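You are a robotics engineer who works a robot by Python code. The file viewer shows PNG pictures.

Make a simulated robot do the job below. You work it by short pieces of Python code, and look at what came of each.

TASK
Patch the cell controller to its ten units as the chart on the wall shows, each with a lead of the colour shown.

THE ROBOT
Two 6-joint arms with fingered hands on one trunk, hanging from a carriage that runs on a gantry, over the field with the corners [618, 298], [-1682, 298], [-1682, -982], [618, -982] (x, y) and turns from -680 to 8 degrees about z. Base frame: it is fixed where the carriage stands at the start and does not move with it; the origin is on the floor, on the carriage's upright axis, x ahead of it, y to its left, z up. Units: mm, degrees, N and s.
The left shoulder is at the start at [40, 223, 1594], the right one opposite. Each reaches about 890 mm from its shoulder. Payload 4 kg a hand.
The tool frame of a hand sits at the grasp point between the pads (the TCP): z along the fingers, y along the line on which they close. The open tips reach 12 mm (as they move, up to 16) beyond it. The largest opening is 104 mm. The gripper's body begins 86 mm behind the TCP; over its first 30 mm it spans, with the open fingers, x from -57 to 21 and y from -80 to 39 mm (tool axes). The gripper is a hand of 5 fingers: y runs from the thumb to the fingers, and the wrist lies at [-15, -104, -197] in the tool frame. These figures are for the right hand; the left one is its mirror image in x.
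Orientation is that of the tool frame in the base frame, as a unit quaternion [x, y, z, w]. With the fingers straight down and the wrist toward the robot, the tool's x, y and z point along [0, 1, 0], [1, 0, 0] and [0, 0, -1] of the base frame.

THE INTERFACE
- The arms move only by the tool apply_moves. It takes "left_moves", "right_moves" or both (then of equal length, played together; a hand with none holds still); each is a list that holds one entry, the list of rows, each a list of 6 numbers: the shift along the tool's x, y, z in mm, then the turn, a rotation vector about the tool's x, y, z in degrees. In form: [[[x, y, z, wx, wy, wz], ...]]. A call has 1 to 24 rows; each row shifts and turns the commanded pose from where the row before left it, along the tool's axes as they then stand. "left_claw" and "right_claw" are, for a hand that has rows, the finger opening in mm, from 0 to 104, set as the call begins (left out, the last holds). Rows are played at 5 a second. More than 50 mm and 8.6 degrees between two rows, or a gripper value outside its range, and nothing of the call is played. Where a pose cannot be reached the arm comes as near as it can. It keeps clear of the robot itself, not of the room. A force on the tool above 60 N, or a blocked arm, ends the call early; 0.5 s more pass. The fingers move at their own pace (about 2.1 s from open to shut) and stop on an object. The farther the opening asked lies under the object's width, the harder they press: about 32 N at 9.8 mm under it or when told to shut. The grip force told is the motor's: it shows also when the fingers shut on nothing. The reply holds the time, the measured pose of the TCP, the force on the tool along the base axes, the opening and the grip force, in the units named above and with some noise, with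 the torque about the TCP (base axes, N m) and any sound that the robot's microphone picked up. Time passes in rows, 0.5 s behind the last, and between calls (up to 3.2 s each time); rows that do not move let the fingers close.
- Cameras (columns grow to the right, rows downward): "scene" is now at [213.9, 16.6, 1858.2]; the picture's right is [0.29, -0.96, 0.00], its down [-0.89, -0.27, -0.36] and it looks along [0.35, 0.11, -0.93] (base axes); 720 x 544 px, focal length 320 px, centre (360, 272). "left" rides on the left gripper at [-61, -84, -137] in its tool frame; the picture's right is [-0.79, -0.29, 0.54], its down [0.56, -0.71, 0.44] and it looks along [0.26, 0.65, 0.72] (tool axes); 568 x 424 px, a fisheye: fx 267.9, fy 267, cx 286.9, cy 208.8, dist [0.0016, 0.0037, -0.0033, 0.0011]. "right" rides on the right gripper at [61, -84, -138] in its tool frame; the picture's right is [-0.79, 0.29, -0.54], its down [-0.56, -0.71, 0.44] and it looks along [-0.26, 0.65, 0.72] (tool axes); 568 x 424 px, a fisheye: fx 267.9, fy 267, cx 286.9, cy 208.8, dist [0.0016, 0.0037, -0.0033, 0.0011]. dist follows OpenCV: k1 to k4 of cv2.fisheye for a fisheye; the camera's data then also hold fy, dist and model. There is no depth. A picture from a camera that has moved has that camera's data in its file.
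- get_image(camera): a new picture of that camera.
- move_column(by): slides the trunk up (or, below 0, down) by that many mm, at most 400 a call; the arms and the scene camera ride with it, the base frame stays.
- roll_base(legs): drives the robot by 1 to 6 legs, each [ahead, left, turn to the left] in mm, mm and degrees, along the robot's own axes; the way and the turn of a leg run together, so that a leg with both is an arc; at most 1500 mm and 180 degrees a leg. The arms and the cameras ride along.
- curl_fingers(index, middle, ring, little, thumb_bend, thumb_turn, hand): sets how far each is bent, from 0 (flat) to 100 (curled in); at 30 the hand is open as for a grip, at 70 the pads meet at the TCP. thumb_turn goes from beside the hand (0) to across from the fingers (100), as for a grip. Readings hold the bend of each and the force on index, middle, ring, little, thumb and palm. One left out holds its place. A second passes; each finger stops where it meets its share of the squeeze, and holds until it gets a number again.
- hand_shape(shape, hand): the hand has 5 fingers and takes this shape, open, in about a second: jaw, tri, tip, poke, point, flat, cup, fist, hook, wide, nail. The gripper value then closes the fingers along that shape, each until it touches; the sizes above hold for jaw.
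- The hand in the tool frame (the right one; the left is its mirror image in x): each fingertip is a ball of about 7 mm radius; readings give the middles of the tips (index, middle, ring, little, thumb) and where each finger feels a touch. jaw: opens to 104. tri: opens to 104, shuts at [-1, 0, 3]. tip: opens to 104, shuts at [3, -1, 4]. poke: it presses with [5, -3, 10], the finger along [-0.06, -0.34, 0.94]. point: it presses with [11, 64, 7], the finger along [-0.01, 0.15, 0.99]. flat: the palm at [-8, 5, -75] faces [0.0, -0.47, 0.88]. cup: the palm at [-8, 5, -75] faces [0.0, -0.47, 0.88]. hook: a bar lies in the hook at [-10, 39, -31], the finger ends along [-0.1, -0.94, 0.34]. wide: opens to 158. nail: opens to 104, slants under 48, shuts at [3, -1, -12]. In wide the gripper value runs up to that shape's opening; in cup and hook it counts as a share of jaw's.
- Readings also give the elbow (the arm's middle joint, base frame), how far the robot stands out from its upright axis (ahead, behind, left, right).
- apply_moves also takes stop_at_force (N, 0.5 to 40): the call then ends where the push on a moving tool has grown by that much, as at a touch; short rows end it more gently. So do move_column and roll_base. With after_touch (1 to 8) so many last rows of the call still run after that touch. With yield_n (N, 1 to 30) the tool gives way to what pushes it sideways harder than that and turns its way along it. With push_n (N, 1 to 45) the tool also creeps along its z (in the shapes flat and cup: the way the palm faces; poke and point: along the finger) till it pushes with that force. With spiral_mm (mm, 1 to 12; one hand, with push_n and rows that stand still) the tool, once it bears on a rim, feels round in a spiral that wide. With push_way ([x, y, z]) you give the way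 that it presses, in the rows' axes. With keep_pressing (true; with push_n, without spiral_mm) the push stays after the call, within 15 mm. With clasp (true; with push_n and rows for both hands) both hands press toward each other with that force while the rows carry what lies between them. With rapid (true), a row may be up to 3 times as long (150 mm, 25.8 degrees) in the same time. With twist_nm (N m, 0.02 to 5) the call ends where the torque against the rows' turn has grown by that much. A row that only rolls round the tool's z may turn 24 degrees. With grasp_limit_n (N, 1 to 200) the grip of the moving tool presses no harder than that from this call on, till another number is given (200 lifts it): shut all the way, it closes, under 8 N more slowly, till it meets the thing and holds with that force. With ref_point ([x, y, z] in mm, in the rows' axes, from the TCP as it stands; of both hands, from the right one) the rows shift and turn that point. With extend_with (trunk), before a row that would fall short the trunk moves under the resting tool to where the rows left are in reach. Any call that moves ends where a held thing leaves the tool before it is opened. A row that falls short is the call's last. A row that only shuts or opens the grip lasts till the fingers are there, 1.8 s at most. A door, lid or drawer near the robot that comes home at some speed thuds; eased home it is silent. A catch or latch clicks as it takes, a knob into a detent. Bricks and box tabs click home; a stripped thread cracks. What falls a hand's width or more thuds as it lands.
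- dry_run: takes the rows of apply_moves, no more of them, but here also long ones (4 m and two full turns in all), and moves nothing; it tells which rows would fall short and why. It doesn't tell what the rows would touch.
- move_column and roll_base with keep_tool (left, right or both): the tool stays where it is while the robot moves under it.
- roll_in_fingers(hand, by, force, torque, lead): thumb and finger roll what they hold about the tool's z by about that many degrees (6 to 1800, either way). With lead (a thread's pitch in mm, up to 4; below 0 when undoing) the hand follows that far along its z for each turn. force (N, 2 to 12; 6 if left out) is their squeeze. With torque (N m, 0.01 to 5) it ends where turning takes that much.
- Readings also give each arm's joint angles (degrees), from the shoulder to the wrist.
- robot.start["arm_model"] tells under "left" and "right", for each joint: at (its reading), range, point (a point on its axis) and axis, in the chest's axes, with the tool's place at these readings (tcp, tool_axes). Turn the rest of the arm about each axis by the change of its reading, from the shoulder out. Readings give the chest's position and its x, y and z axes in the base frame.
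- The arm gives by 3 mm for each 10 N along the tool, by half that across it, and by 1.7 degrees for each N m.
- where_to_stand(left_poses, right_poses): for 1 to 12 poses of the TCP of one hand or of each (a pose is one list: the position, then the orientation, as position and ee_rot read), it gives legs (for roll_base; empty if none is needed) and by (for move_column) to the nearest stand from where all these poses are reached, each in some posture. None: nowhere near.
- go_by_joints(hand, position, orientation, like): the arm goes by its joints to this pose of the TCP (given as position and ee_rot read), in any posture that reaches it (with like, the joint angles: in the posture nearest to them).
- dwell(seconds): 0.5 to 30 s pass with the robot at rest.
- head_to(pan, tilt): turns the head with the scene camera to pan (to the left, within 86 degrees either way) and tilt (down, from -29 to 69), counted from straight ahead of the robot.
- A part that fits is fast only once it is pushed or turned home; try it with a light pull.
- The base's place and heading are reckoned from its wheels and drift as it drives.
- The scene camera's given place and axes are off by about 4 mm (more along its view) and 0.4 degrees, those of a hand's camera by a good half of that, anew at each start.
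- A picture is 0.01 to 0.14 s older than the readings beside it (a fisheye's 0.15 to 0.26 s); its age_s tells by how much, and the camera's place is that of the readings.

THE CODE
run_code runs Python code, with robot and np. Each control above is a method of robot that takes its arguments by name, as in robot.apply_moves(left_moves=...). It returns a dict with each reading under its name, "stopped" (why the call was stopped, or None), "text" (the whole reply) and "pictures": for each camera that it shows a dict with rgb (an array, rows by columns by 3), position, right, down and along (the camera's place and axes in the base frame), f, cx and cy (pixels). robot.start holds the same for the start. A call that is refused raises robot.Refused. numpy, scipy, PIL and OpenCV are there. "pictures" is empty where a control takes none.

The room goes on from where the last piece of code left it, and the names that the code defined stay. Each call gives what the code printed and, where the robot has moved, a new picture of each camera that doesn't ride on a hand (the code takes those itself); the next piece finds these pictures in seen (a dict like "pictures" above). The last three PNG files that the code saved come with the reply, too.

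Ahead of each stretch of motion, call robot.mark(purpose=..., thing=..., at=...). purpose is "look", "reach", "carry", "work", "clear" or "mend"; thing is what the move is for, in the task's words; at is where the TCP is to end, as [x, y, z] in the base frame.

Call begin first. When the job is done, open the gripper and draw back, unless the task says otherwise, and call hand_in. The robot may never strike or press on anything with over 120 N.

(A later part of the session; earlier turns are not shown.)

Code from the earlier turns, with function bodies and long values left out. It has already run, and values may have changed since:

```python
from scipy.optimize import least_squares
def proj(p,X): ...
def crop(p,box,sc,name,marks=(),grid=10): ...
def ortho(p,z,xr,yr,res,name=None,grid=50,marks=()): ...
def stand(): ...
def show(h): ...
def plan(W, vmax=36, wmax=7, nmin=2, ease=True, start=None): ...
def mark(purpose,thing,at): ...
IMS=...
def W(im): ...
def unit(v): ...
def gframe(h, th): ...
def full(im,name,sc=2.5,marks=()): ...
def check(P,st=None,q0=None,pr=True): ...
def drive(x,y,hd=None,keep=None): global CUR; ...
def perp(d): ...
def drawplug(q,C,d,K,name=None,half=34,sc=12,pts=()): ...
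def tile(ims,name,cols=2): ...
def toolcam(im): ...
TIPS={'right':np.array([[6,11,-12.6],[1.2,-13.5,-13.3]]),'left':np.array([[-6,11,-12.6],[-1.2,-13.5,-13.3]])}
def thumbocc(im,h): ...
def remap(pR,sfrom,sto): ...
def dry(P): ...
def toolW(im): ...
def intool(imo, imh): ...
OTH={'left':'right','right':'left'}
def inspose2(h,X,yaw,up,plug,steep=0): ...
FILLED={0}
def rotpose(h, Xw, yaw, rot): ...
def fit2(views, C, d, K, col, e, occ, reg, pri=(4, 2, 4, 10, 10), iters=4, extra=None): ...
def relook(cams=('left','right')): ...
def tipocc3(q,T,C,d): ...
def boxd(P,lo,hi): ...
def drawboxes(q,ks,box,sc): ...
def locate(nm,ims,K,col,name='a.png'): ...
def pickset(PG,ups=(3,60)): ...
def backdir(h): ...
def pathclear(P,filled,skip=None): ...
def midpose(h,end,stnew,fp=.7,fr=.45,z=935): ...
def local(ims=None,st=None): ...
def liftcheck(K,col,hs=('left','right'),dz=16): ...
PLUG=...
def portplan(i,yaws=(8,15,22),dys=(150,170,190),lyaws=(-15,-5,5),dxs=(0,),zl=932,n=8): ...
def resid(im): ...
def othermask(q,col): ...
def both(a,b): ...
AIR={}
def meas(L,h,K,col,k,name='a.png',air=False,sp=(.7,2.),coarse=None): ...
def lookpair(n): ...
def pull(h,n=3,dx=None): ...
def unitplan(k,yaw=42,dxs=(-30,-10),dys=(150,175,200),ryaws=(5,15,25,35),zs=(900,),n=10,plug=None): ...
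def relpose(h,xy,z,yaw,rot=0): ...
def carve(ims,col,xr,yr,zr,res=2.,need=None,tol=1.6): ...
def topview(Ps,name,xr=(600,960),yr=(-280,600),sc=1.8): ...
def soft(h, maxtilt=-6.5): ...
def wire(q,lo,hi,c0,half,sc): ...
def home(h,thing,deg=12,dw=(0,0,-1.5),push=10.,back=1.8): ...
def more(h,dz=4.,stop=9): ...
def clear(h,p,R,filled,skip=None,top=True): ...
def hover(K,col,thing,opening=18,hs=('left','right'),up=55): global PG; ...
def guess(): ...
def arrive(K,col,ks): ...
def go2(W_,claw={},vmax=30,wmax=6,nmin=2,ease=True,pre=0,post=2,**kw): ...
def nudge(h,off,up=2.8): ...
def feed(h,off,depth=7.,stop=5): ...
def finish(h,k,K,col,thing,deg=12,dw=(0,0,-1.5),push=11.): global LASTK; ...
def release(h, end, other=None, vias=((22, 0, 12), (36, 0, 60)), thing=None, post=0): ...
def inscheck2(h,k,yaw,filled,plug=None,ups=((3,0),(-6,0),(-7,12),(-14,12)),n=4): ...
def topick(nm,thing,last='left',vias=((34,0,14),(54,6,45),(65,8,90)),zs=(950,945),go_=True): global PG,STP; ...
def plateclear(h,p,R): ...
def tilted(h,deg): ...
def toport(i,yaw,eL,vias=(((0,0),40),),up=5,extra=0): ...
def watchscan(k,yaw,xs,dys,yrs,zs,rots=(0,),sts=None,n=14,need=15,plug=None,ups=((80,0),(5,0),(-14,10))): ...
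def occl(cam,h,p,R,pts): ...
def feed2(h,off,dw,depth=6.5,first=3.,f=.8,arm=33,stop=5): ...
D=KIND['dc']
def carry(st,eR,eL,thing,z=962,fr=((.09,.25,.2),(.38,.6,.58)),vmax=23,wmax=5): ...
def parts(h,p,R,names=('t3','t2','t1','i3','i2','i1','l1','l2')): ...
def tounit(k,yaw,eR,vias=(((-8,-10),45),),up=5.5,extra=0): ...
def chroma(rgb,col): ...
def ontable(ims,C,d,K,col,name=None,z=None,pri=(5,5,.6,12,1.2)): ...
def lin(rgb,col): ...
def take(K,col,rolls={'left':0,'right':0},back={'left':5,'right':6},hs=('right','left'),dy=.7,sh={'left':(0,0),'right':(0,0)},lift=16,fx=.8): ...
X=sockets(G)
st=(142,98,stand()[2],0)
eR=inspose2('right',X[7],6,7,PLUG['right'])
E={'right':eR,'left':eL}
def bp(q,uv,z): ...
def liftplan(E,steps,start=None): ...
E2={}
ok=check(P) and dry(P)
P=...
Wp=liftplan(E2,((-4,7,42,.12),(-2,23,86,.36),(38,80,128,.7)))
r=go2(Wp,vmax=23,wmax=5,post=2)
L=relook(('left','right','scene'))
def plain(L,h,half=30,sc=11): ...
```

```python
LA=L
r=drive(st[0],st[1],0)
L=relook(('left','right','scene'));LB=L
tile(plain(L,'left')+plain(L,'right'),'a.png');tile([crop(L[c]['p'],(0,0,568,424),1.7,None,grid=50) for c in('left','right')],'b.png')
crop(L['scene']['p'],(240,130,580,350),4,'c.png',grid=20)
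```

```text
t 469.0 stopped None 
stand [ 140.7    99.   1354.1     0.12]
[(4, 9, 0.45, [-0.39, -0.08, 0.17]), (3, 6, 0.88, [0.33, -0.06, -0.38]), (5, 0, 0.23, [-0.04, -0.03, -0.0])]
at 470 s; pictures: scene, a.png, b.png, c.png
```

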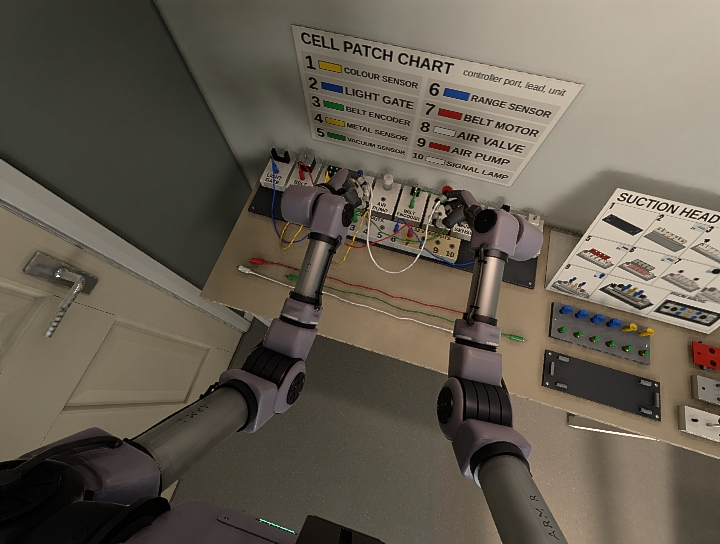

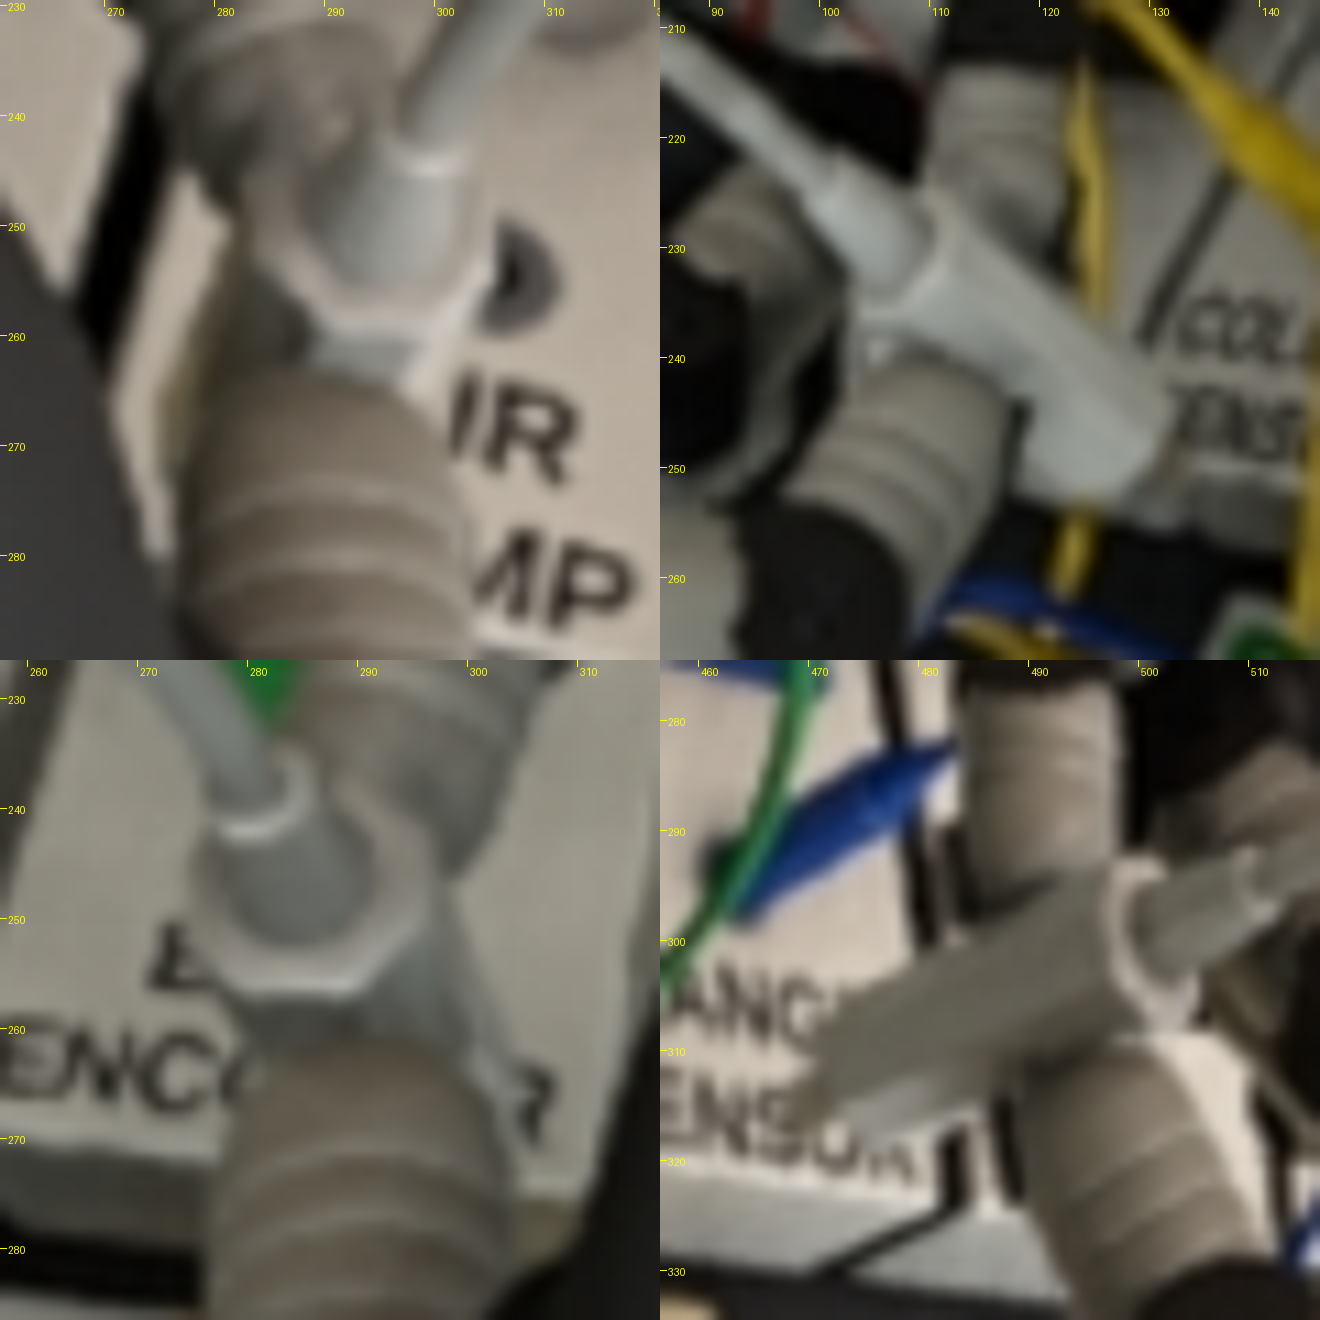

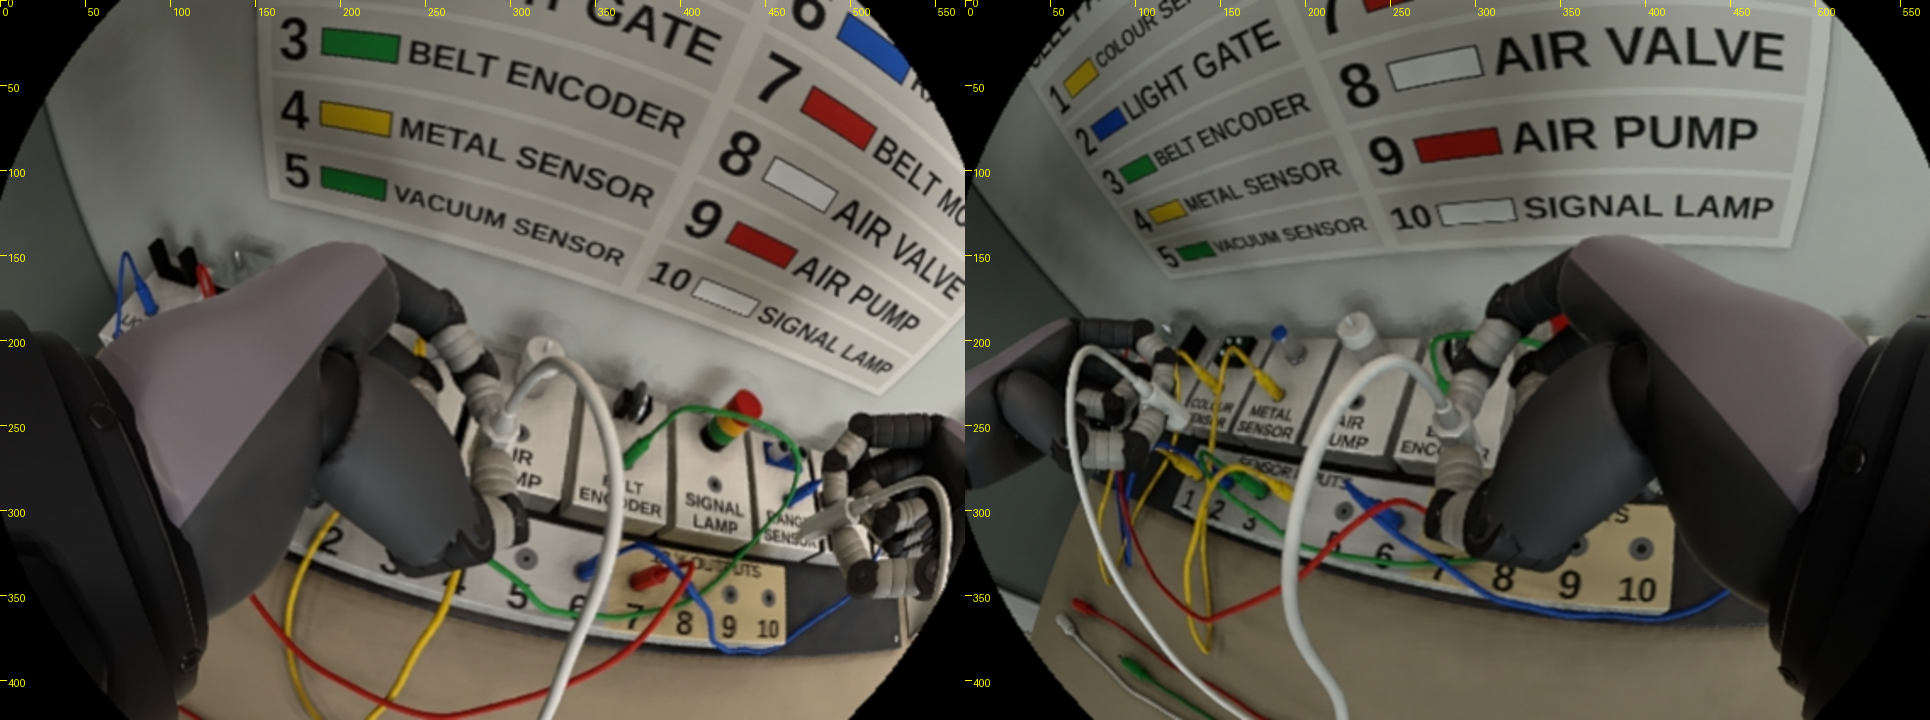

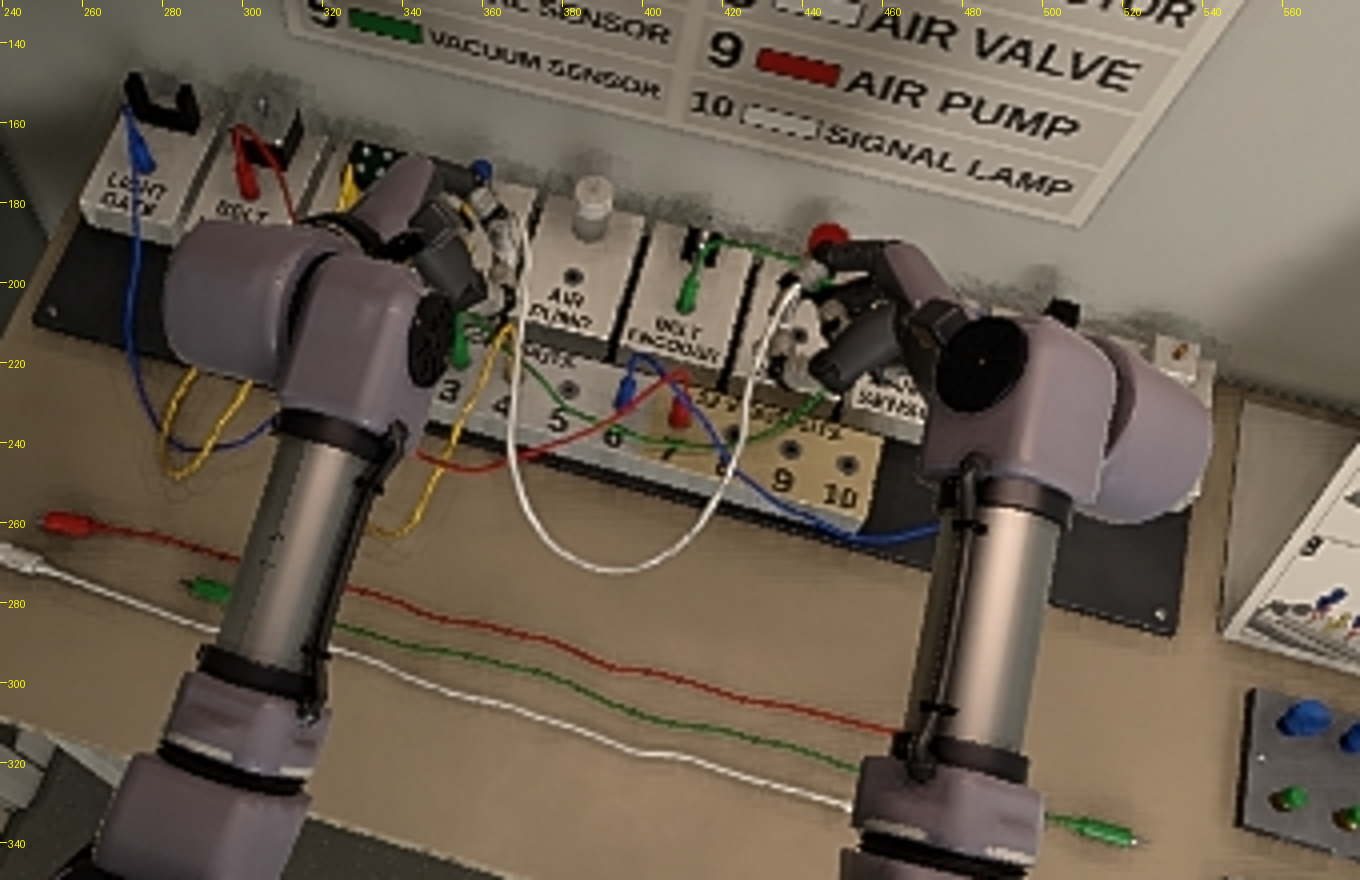

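```python
def kpfit(views,kps,C,d,K,sdC=4):
    # kps: per view, list of (place along the axis from the centre, u, v)
    C0=np.array(C,float);d0=unit(d);u,w=perp(d0)
    par=lambda x:(C0+x[:3],unit(d0+np.radians(x[3])*u+np.radians(x[4])*w))
    def f(x):
        Cc,dc=par(x);r=[x[:3]/sdC,x[3:]/20]
        for q,kp in zip(views,kps):
            for s,a,b in kp: r.append((proj(q,Cc+s*dc)-[a,b])/.6)
        return np.concatenate(r)
    sol=least_squares(f,np.zeros(5));print(' kp rms %.2f'%np.sqrt(np.mean(sol.fun**2)));return par(sol.x)
def lie(h,C,d,T):
    c,a,e=gframe(h,46);n=np.cross(a,e);n=n if n[2]>0 else -n;m=T.mean(0);oo=m-C;oo-=np.dot(oo,d)*d
    return 'along %.1f below %.1f eoff %.1f tilt n %.1f e %.1f'%(np.dot(C-m,d),-oo@n,-oo@e,np.degrees(np.arcsin(d@n)),np.degrees(np.arcsin(d@e)))
def whitefit(Ls,h,kp=None,K=D,pri=(2,1,2,5,5),name='a.png',regs=None,iters=4):
    o=OTH[h];Lt=15+K['Lp'];t,d=PLUG[h];C=t-Lt*d;c,a,e=gframe(h,46);T=Ls[-1][h]['tips'][h][[0,4]]
    own=[toolcam(l[h]) for l in Ls];oth=[intool(l[o],l[h]) for l in Ls]
    if kp: C,d=kpfit([own[-1],oth[-1]],kp,C,d,K);print(' keypoints:',lie(h,C,d,T),C+Lt*d)
    oc=[thumbocc(l[h],h) for l in Ls]+[tipocc3(q,T,C,d) for q in oth]
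    F=fit2(own+oth,C,d,K,'w',e,oc,[.1]*len(Ls)+(regs or [.7]*(len(Ls)-1)+[.4]),pri=pri,iters=iters)
    C,d=F['C'],F['d'];PLUG[h]=(C+Lt*d,d);AIR[h]=PLUG[h];AIR[h+'im']=Ls[-1][h]
    print(h,lie(h,C,d,T),'tip',C+Lt*d,'sd',F['sd'],'rms %.2f'%F['rms'],[len(x) for x in F['E']],np.round(F['nu'],1).tolist())
    I=[drawplug(q,C,d,K,half=27,sc=11,pts=E_) for q,E_ in zip(F['cams'],F['E'])]
    if name: tile(I,name)
    return F
F=whitefit([LA,LB],'right',[[(-15,285.5,247),(-25,281,238.5)],[(-15,501,300.5),(-25,511,295),(15,475,311),(23.5,469.5,314)]],name='a.png')
F=whitefit([LA,LB],'left',[[(-15,293.5,250),(-25,299.5,242)],[(-15,107,230.5),(-25,100.5,223.5),(15,126,246),(23.5,131,250)]],name='b.png')
```

```text
kp rms 0.55
 keypoints: along 4.1 below 0.1 eoff 0.4 tilt n -2.4 e 4.2 [-16.22   4.17   7.72]
right along 4.7 below 0.3 eoff 0.3 tilt n -2.0 e 2.8 tip [-16.57   3.37   8.44] sd [0.22 0.28 0.31] rms 0.92 [26, 25, 31, 30] [[0.0, -0.0, 0.0, 0.0], [-0.0, 0.0, -0.0, -0.1], [0.0, -0.1, -0.1, 0.0], [-0.1, -0.0, 0.0, 0.2]]
 kp rms 0.53
 keypoints: along 5.8 below 0.6 eoff 1.4 tilt n -4.9 e 3.9 [17.7   5.23  7.89]
left along 6.1 below 1.3 eoff 0.6 tilt n -1.8 e 1.4 tip [16.83  2.82  9.8 ] sd [0.23 0.3  0.33] rms 0.75 [25, 24, 32, 31] [[-0.0, 0.0, 0.0, 0.4], [0.0, 0.0, -0.0, 0.0], [0.2, -0.4, 0.4, 0.1], [0.1, -0.1, -0.1, -0.2]]
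at 470 s; pictures: a.png, b.png
```

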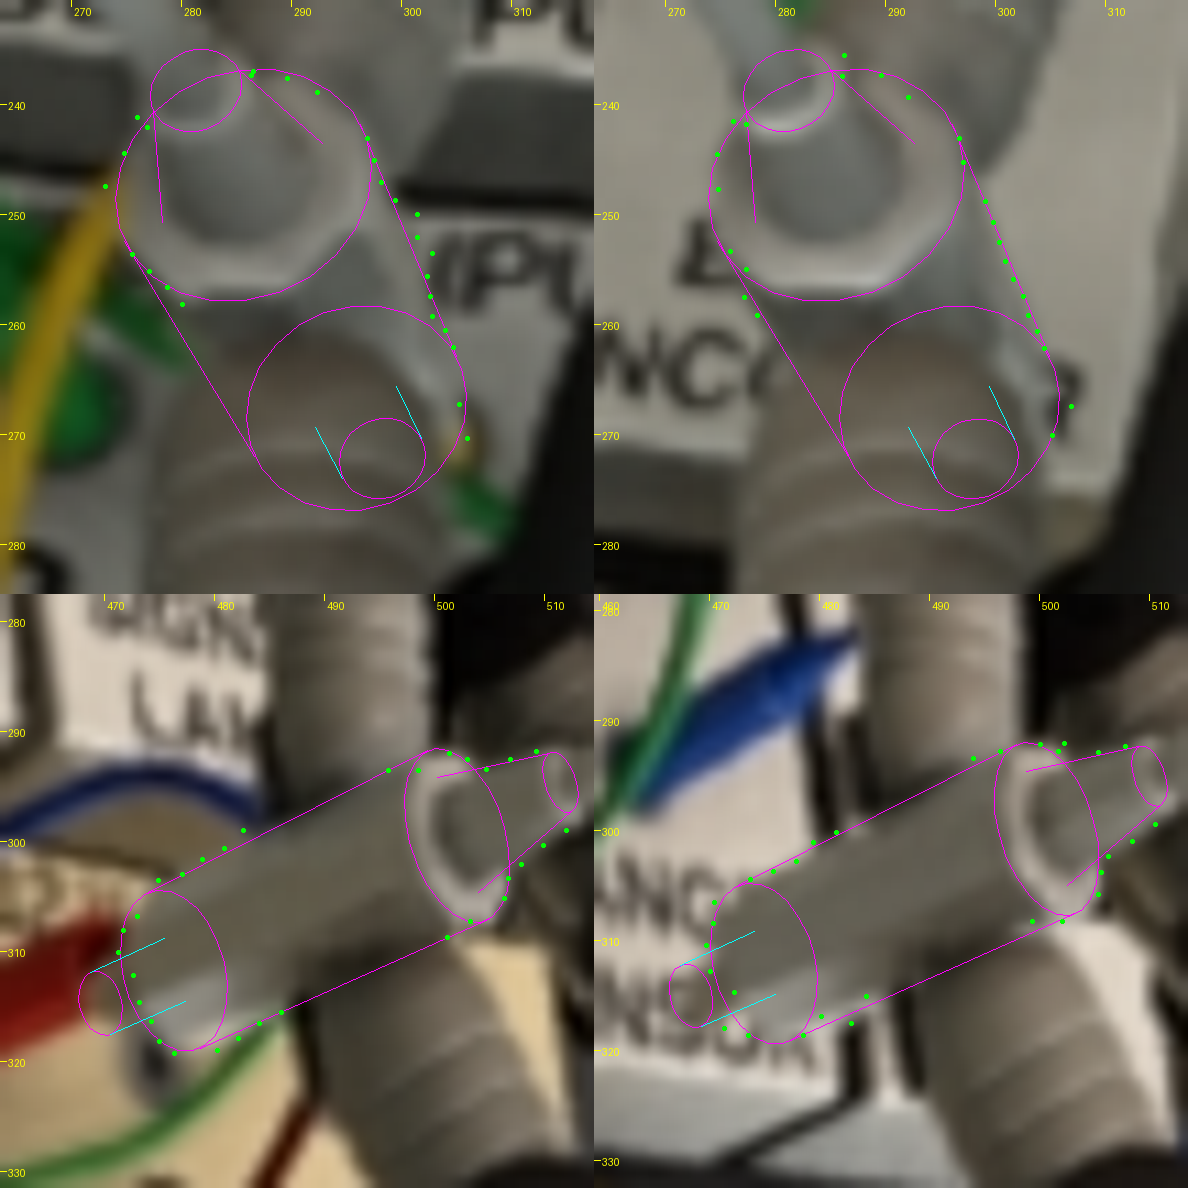

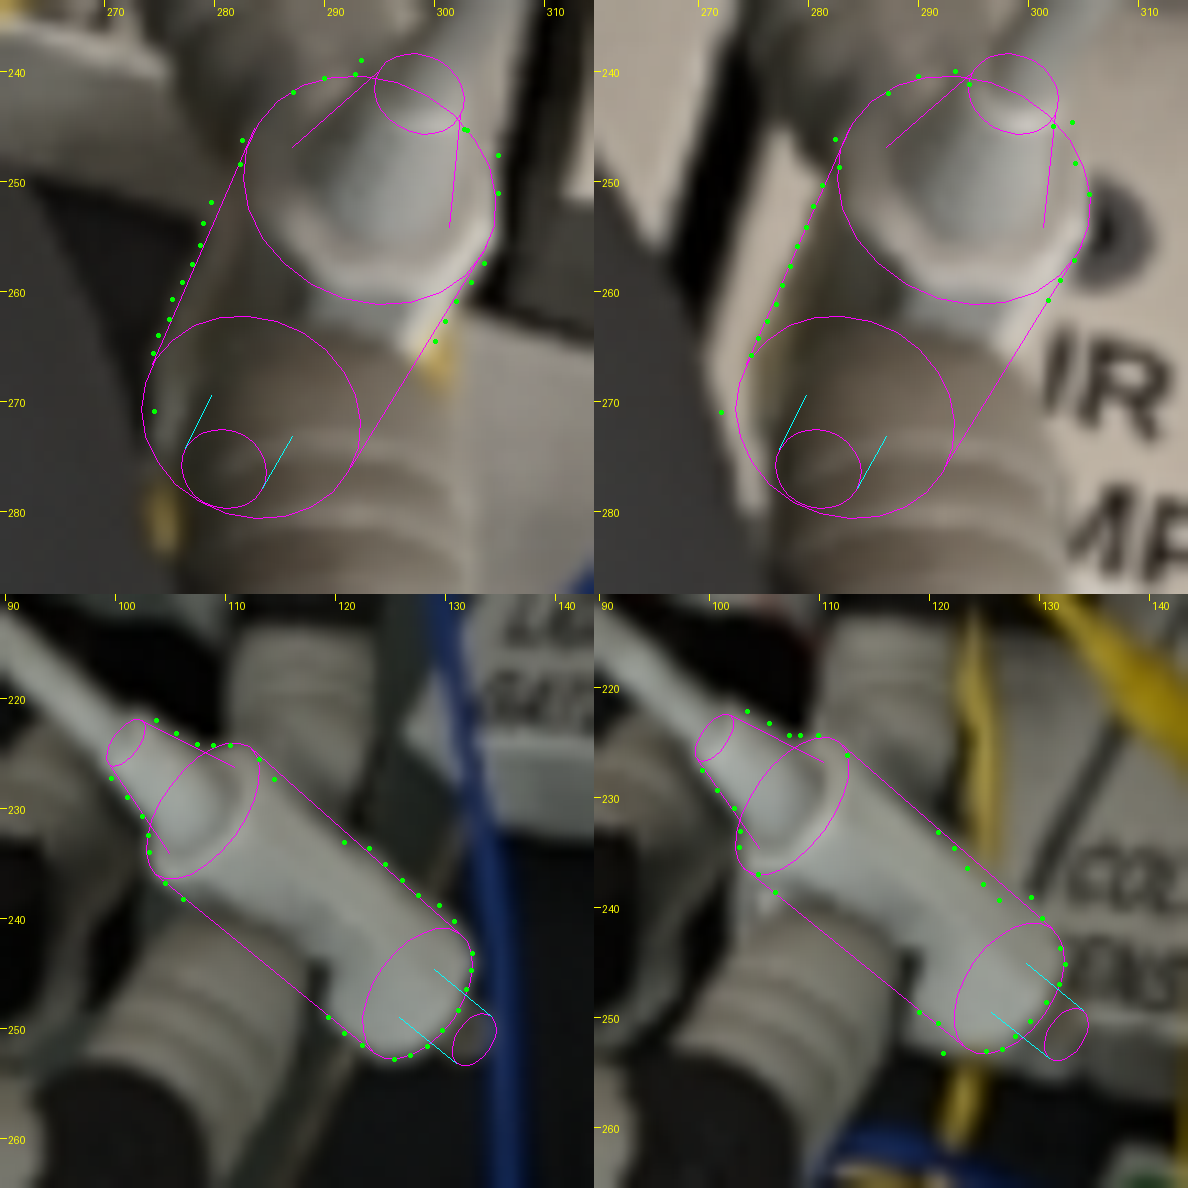

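```python
scn=[im for im in IMS if im['cam']=='scene']
ims=[LB['left'],LA['left'],scn[-4],LB['scene'],LB['right'],LA['scene']]
Pg=carve(ims,'g',(740,900),(-30,260),(815,915),1.5,need=4,tol=1.2)
Pb=carve(ims,'b',(735,900),(-190,160),(790,915),1.5,need=4,tol=1.2)
Pr=carve(ims,'r',(690,830),(60,330),(800,915),1.5,need=4,tol=1.2)
topview([(Pb,(80,140,255)),(Pg,(60,255,90)),(Pr,(255,70,70))],'a.png',xr=(700,920),yr=(-200,300),sc=2.4)
crop(LB['left']['p'],(320,220,500,400),7,'b.png',grid=20)
```

```text
at 470 s; pictures: a.png, b.png
```

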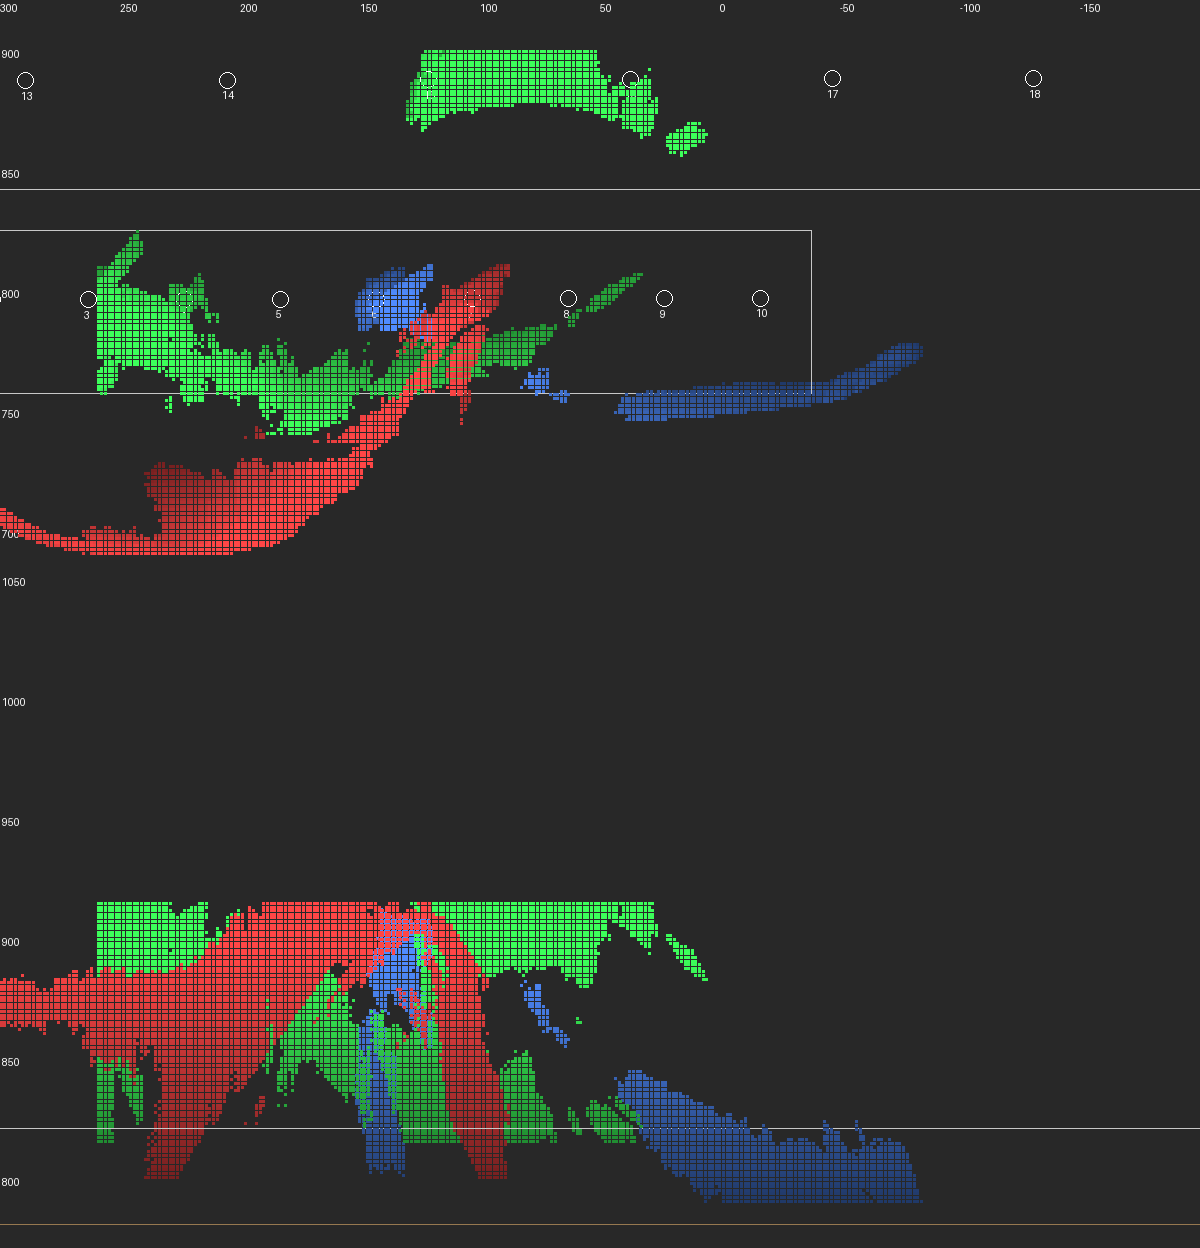

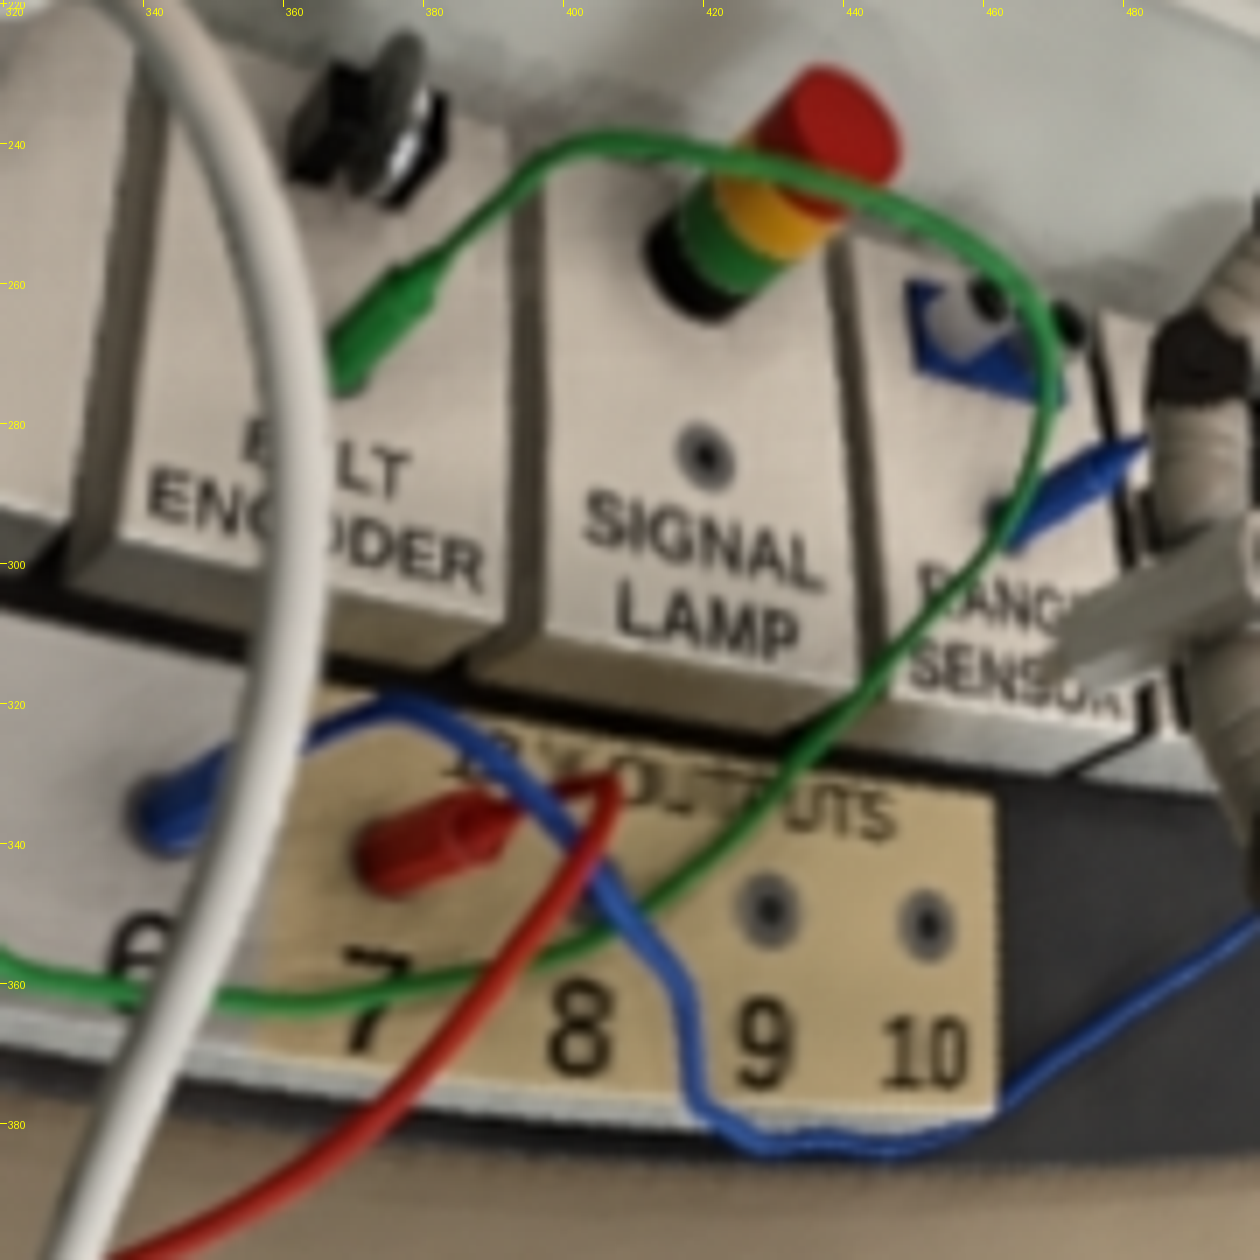

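```python
for ex in(0,2): print(ex,inscheck2('right',7,6,FILLED,tilted('right',ex),((3,0),(-4,0),(-9.5,7)),4))
mark('carry','white plug to port 8',inspose2('right',X[7],6,-4,tilted('right',1))[0])
r=toport(7,6,rotpose('left',(797,232,936),20,0),vias=(((15,2),68),((13,3),26)),up=5.5,extra=1)
L=relook();off,dw=meas(L,'right',D,'w',7,sp=(.5,1.5))
crop(L['left']['p'],(340,240,520,420),7,'b.png',grid=20);full(L['right'],'c.png',2)
```

```text
0 [('ctrl', (3.2, 'l1')), ('units', (18.4, 'i2')), ('plug6', (26.3, 'i3')), ('plug17', (45.8, 'p3'))]
2 [('ctrl', (5.3, 'l1')), ('units', (18.5, 'i2')), ('plug6', (25.3, 'i3')), ('plug17', (46.8, 'p3'))]
 clear right ('ctrl', (13.7, 'l1'), 8)
 clear left ('plug1', (58.4, 'l1'), 8)
 chk right rows 8 err 0.0 margin 4.9 dq 5 minq6 48 [ 35.68  -9.77  46.77  30.27 -48.21  11.6 ]
 chk left rows 8 err 0.0 margin 3.2 dq 1 minq6 53 [ 22.26  -9.46  78.95   5.62 -53.26  44.74]
t 472.2 stopped None left joints allow a turn about the tool's z of: [100.0, -100.0] | right joints allow a turn about the tool's z of: [50.0, -20.0]
right p [794.5, 68.6, 841.8] F [0.5, -0.1, -0.7] w 8.6 gf 4.9 ff [5.2, 0.1, 0.0, 0.0, 5.2, 0.0] q [ 35.4  -9.9  46.9  30.2 -47.8  11.6]
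[(3, 5, 0.89, [-0.15, 0.01, -0.28]), (3, 9, 0.51, [-0.1, -0.41, -0.31])]
right tip-socket [1.85 2.09 5.09] sd [0.6  0.41 0.34] lean [ 1.37 -0.68] | along 3.7 below 0.8 tilt n -1.9 e 3.8 rms 0.85 [22, 13]
   by the in-air lie [1.12 2.1  4.41] | rear moved px [0.86 0.38] tips moved [ 0.   0.   0.  -1.1  0.4 -0.3]
at 472 s; pictures: scene, a.png, b.png, c.png
```

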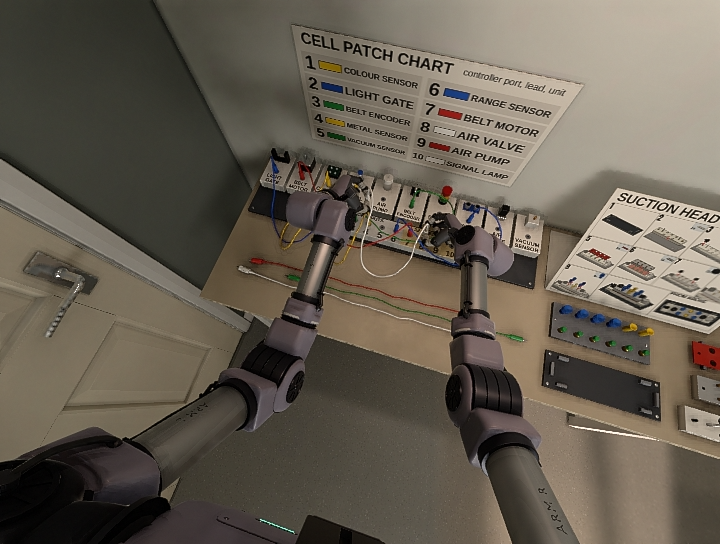

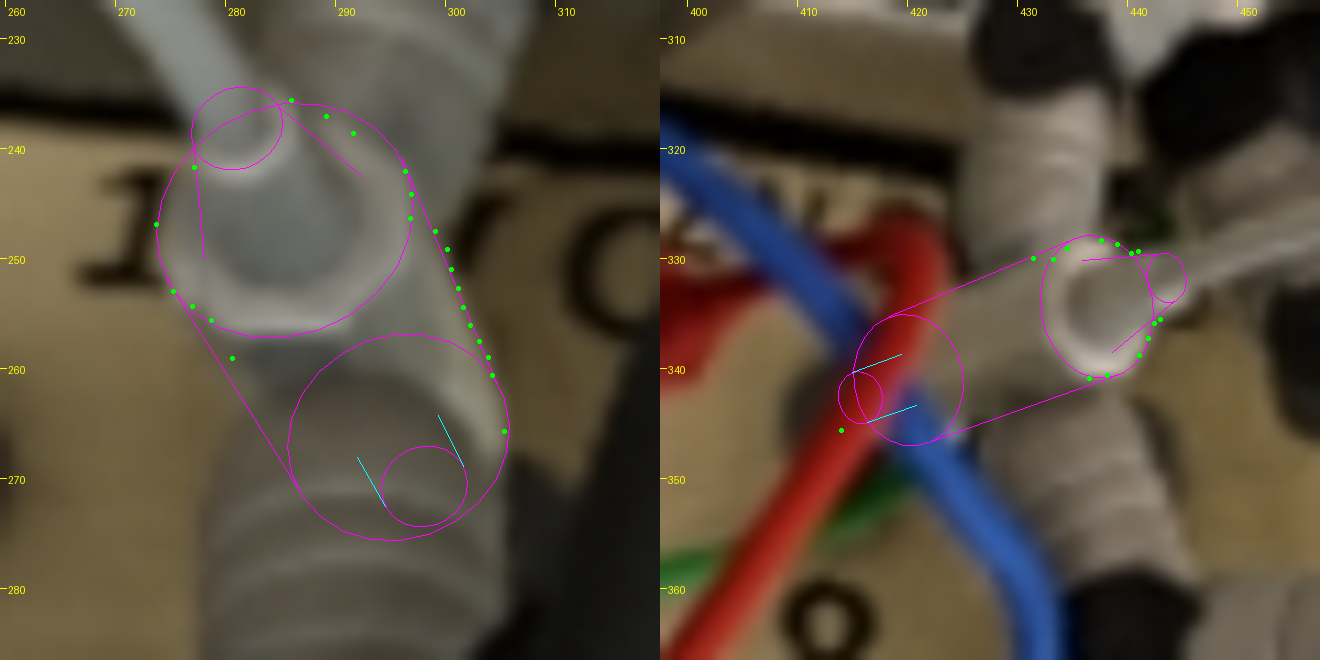

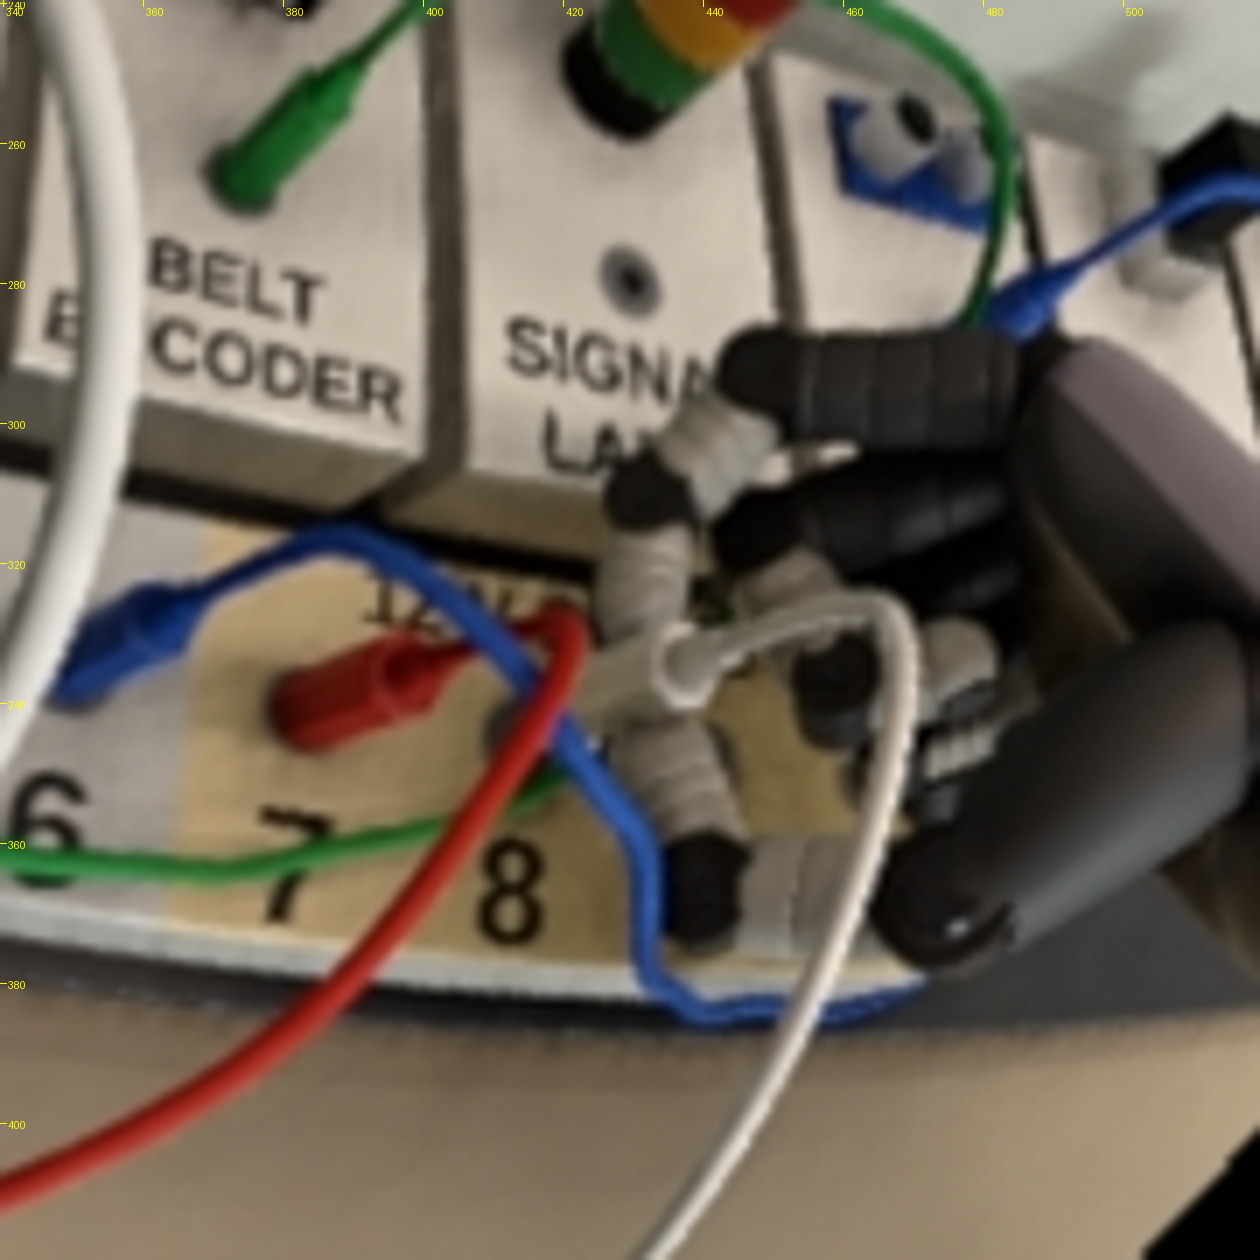

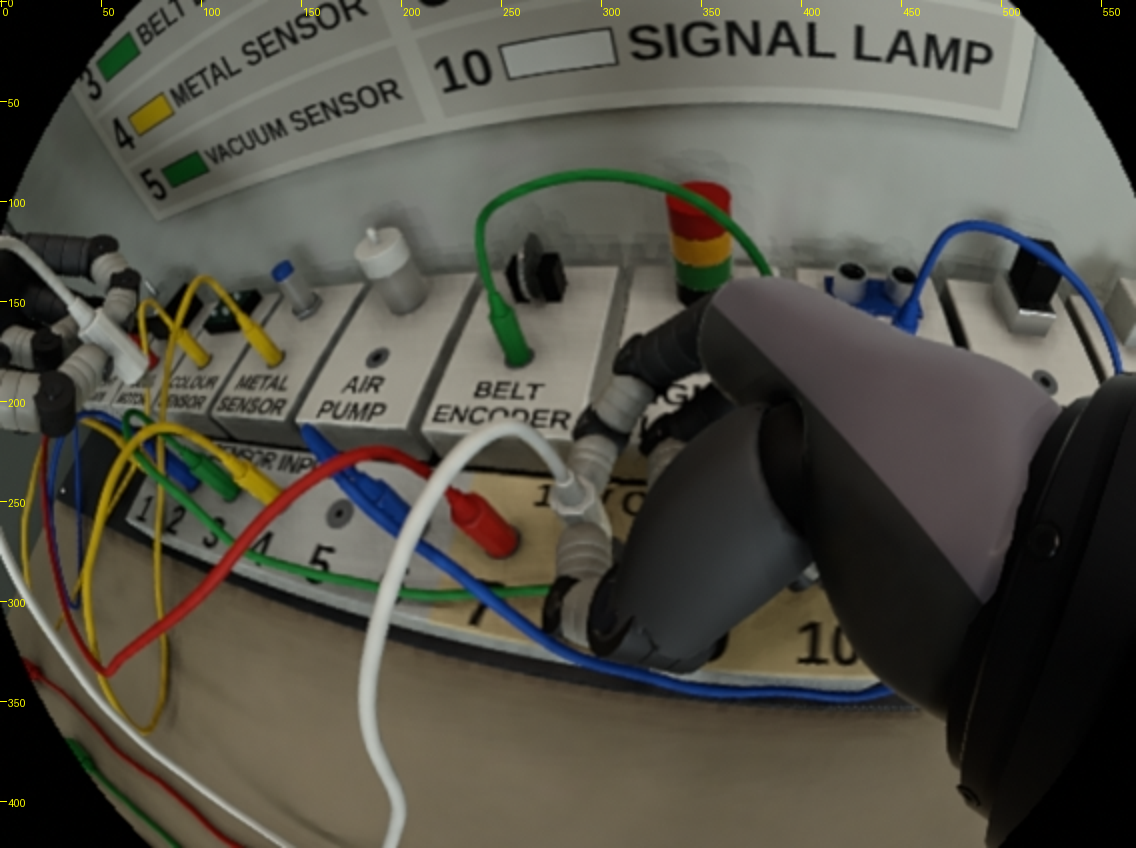

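```python
an=np.linspace(0,2*np.pi,13)[:-1]
mk=[(X[7][0]+6.7*np.cos(a),X[7][1]+6.7*np.sin(a)) for a in an]+[X[7][:2],X[8][:2]]
tile([ortho(W(LB['left']),822.3,(760,830),(10,110),.125,None,grid=10,marks=mk),ortho(W(L['left']),822.3,(760,830),(10,110),.125,None,grid=10,marks=mk)],'a.png')
```

```text
at 472 s; pictures: a.png
```

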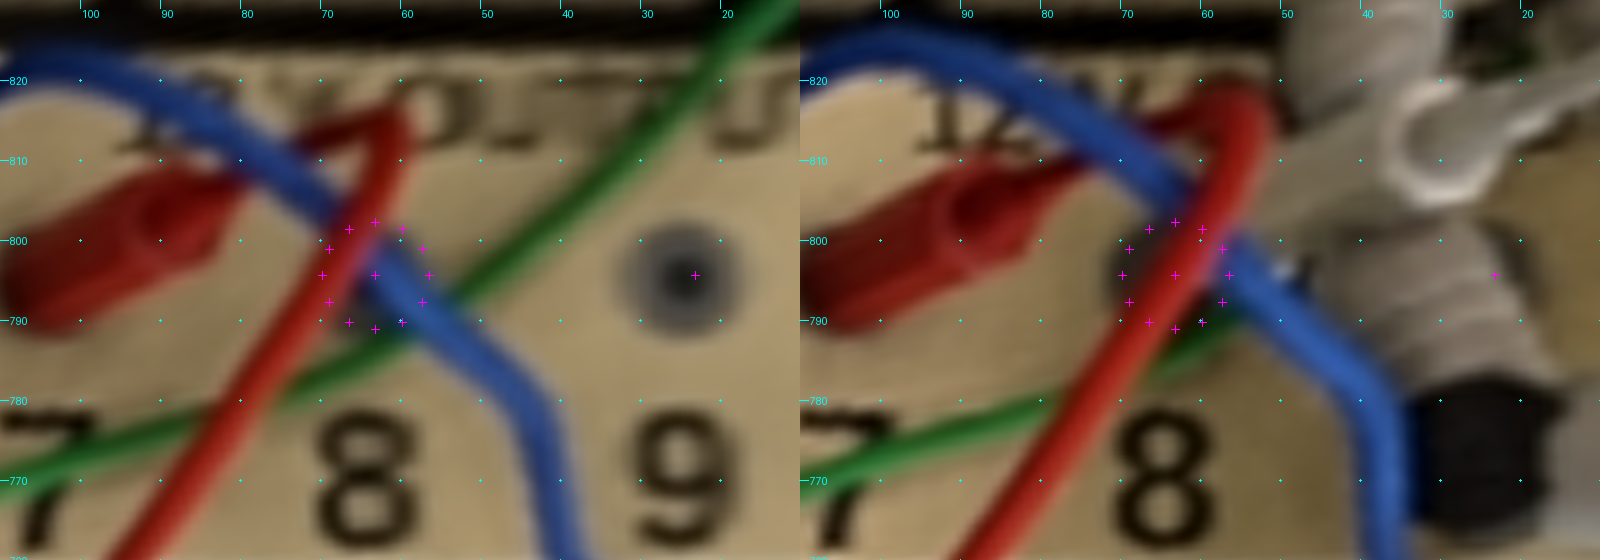

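```python
nudge('right',np.array([1.5,2.1,4.8]),2.2)
L=relook();off,dw=meas(L,'right',D,'w',7,sp=(.5,1.5))
```

```text
t 472.9 stopped None right joints allow a turn about the tool's z of: [50.0, -20.0]
right p [792.4, 68.4, 838.3] F [-1.0, 0.3, 0.8] w 8.6 gf 5.9 ff [5.2, 0.0, 0.0, 0.1, 5.2, 0.0] q [ 35.   -9.7  47.1  30.6 -47.7  11.2]
[(4, 6, 0.96, [-0.28, 0.16, -0.15]), (3, 9, 0.6, [0.38, 0.44, -0.63])]
right tip-socket [-1.22 -0.04  1.39] sd [0.6  0.39 0.34] lean [ 1.47 -0.29] | along 4.1 below 0.5 tilt n -1.5 e 4.0 rms 0.61 [24, 8]
   by the in-air lie [-1.78 -0.03  1.09] | rear moved px [0.95 0.44] tips moved [ 0.   0.   0.  -1.1  0.4 -0.3]
at 473 s; pictures: scene, a.png
```

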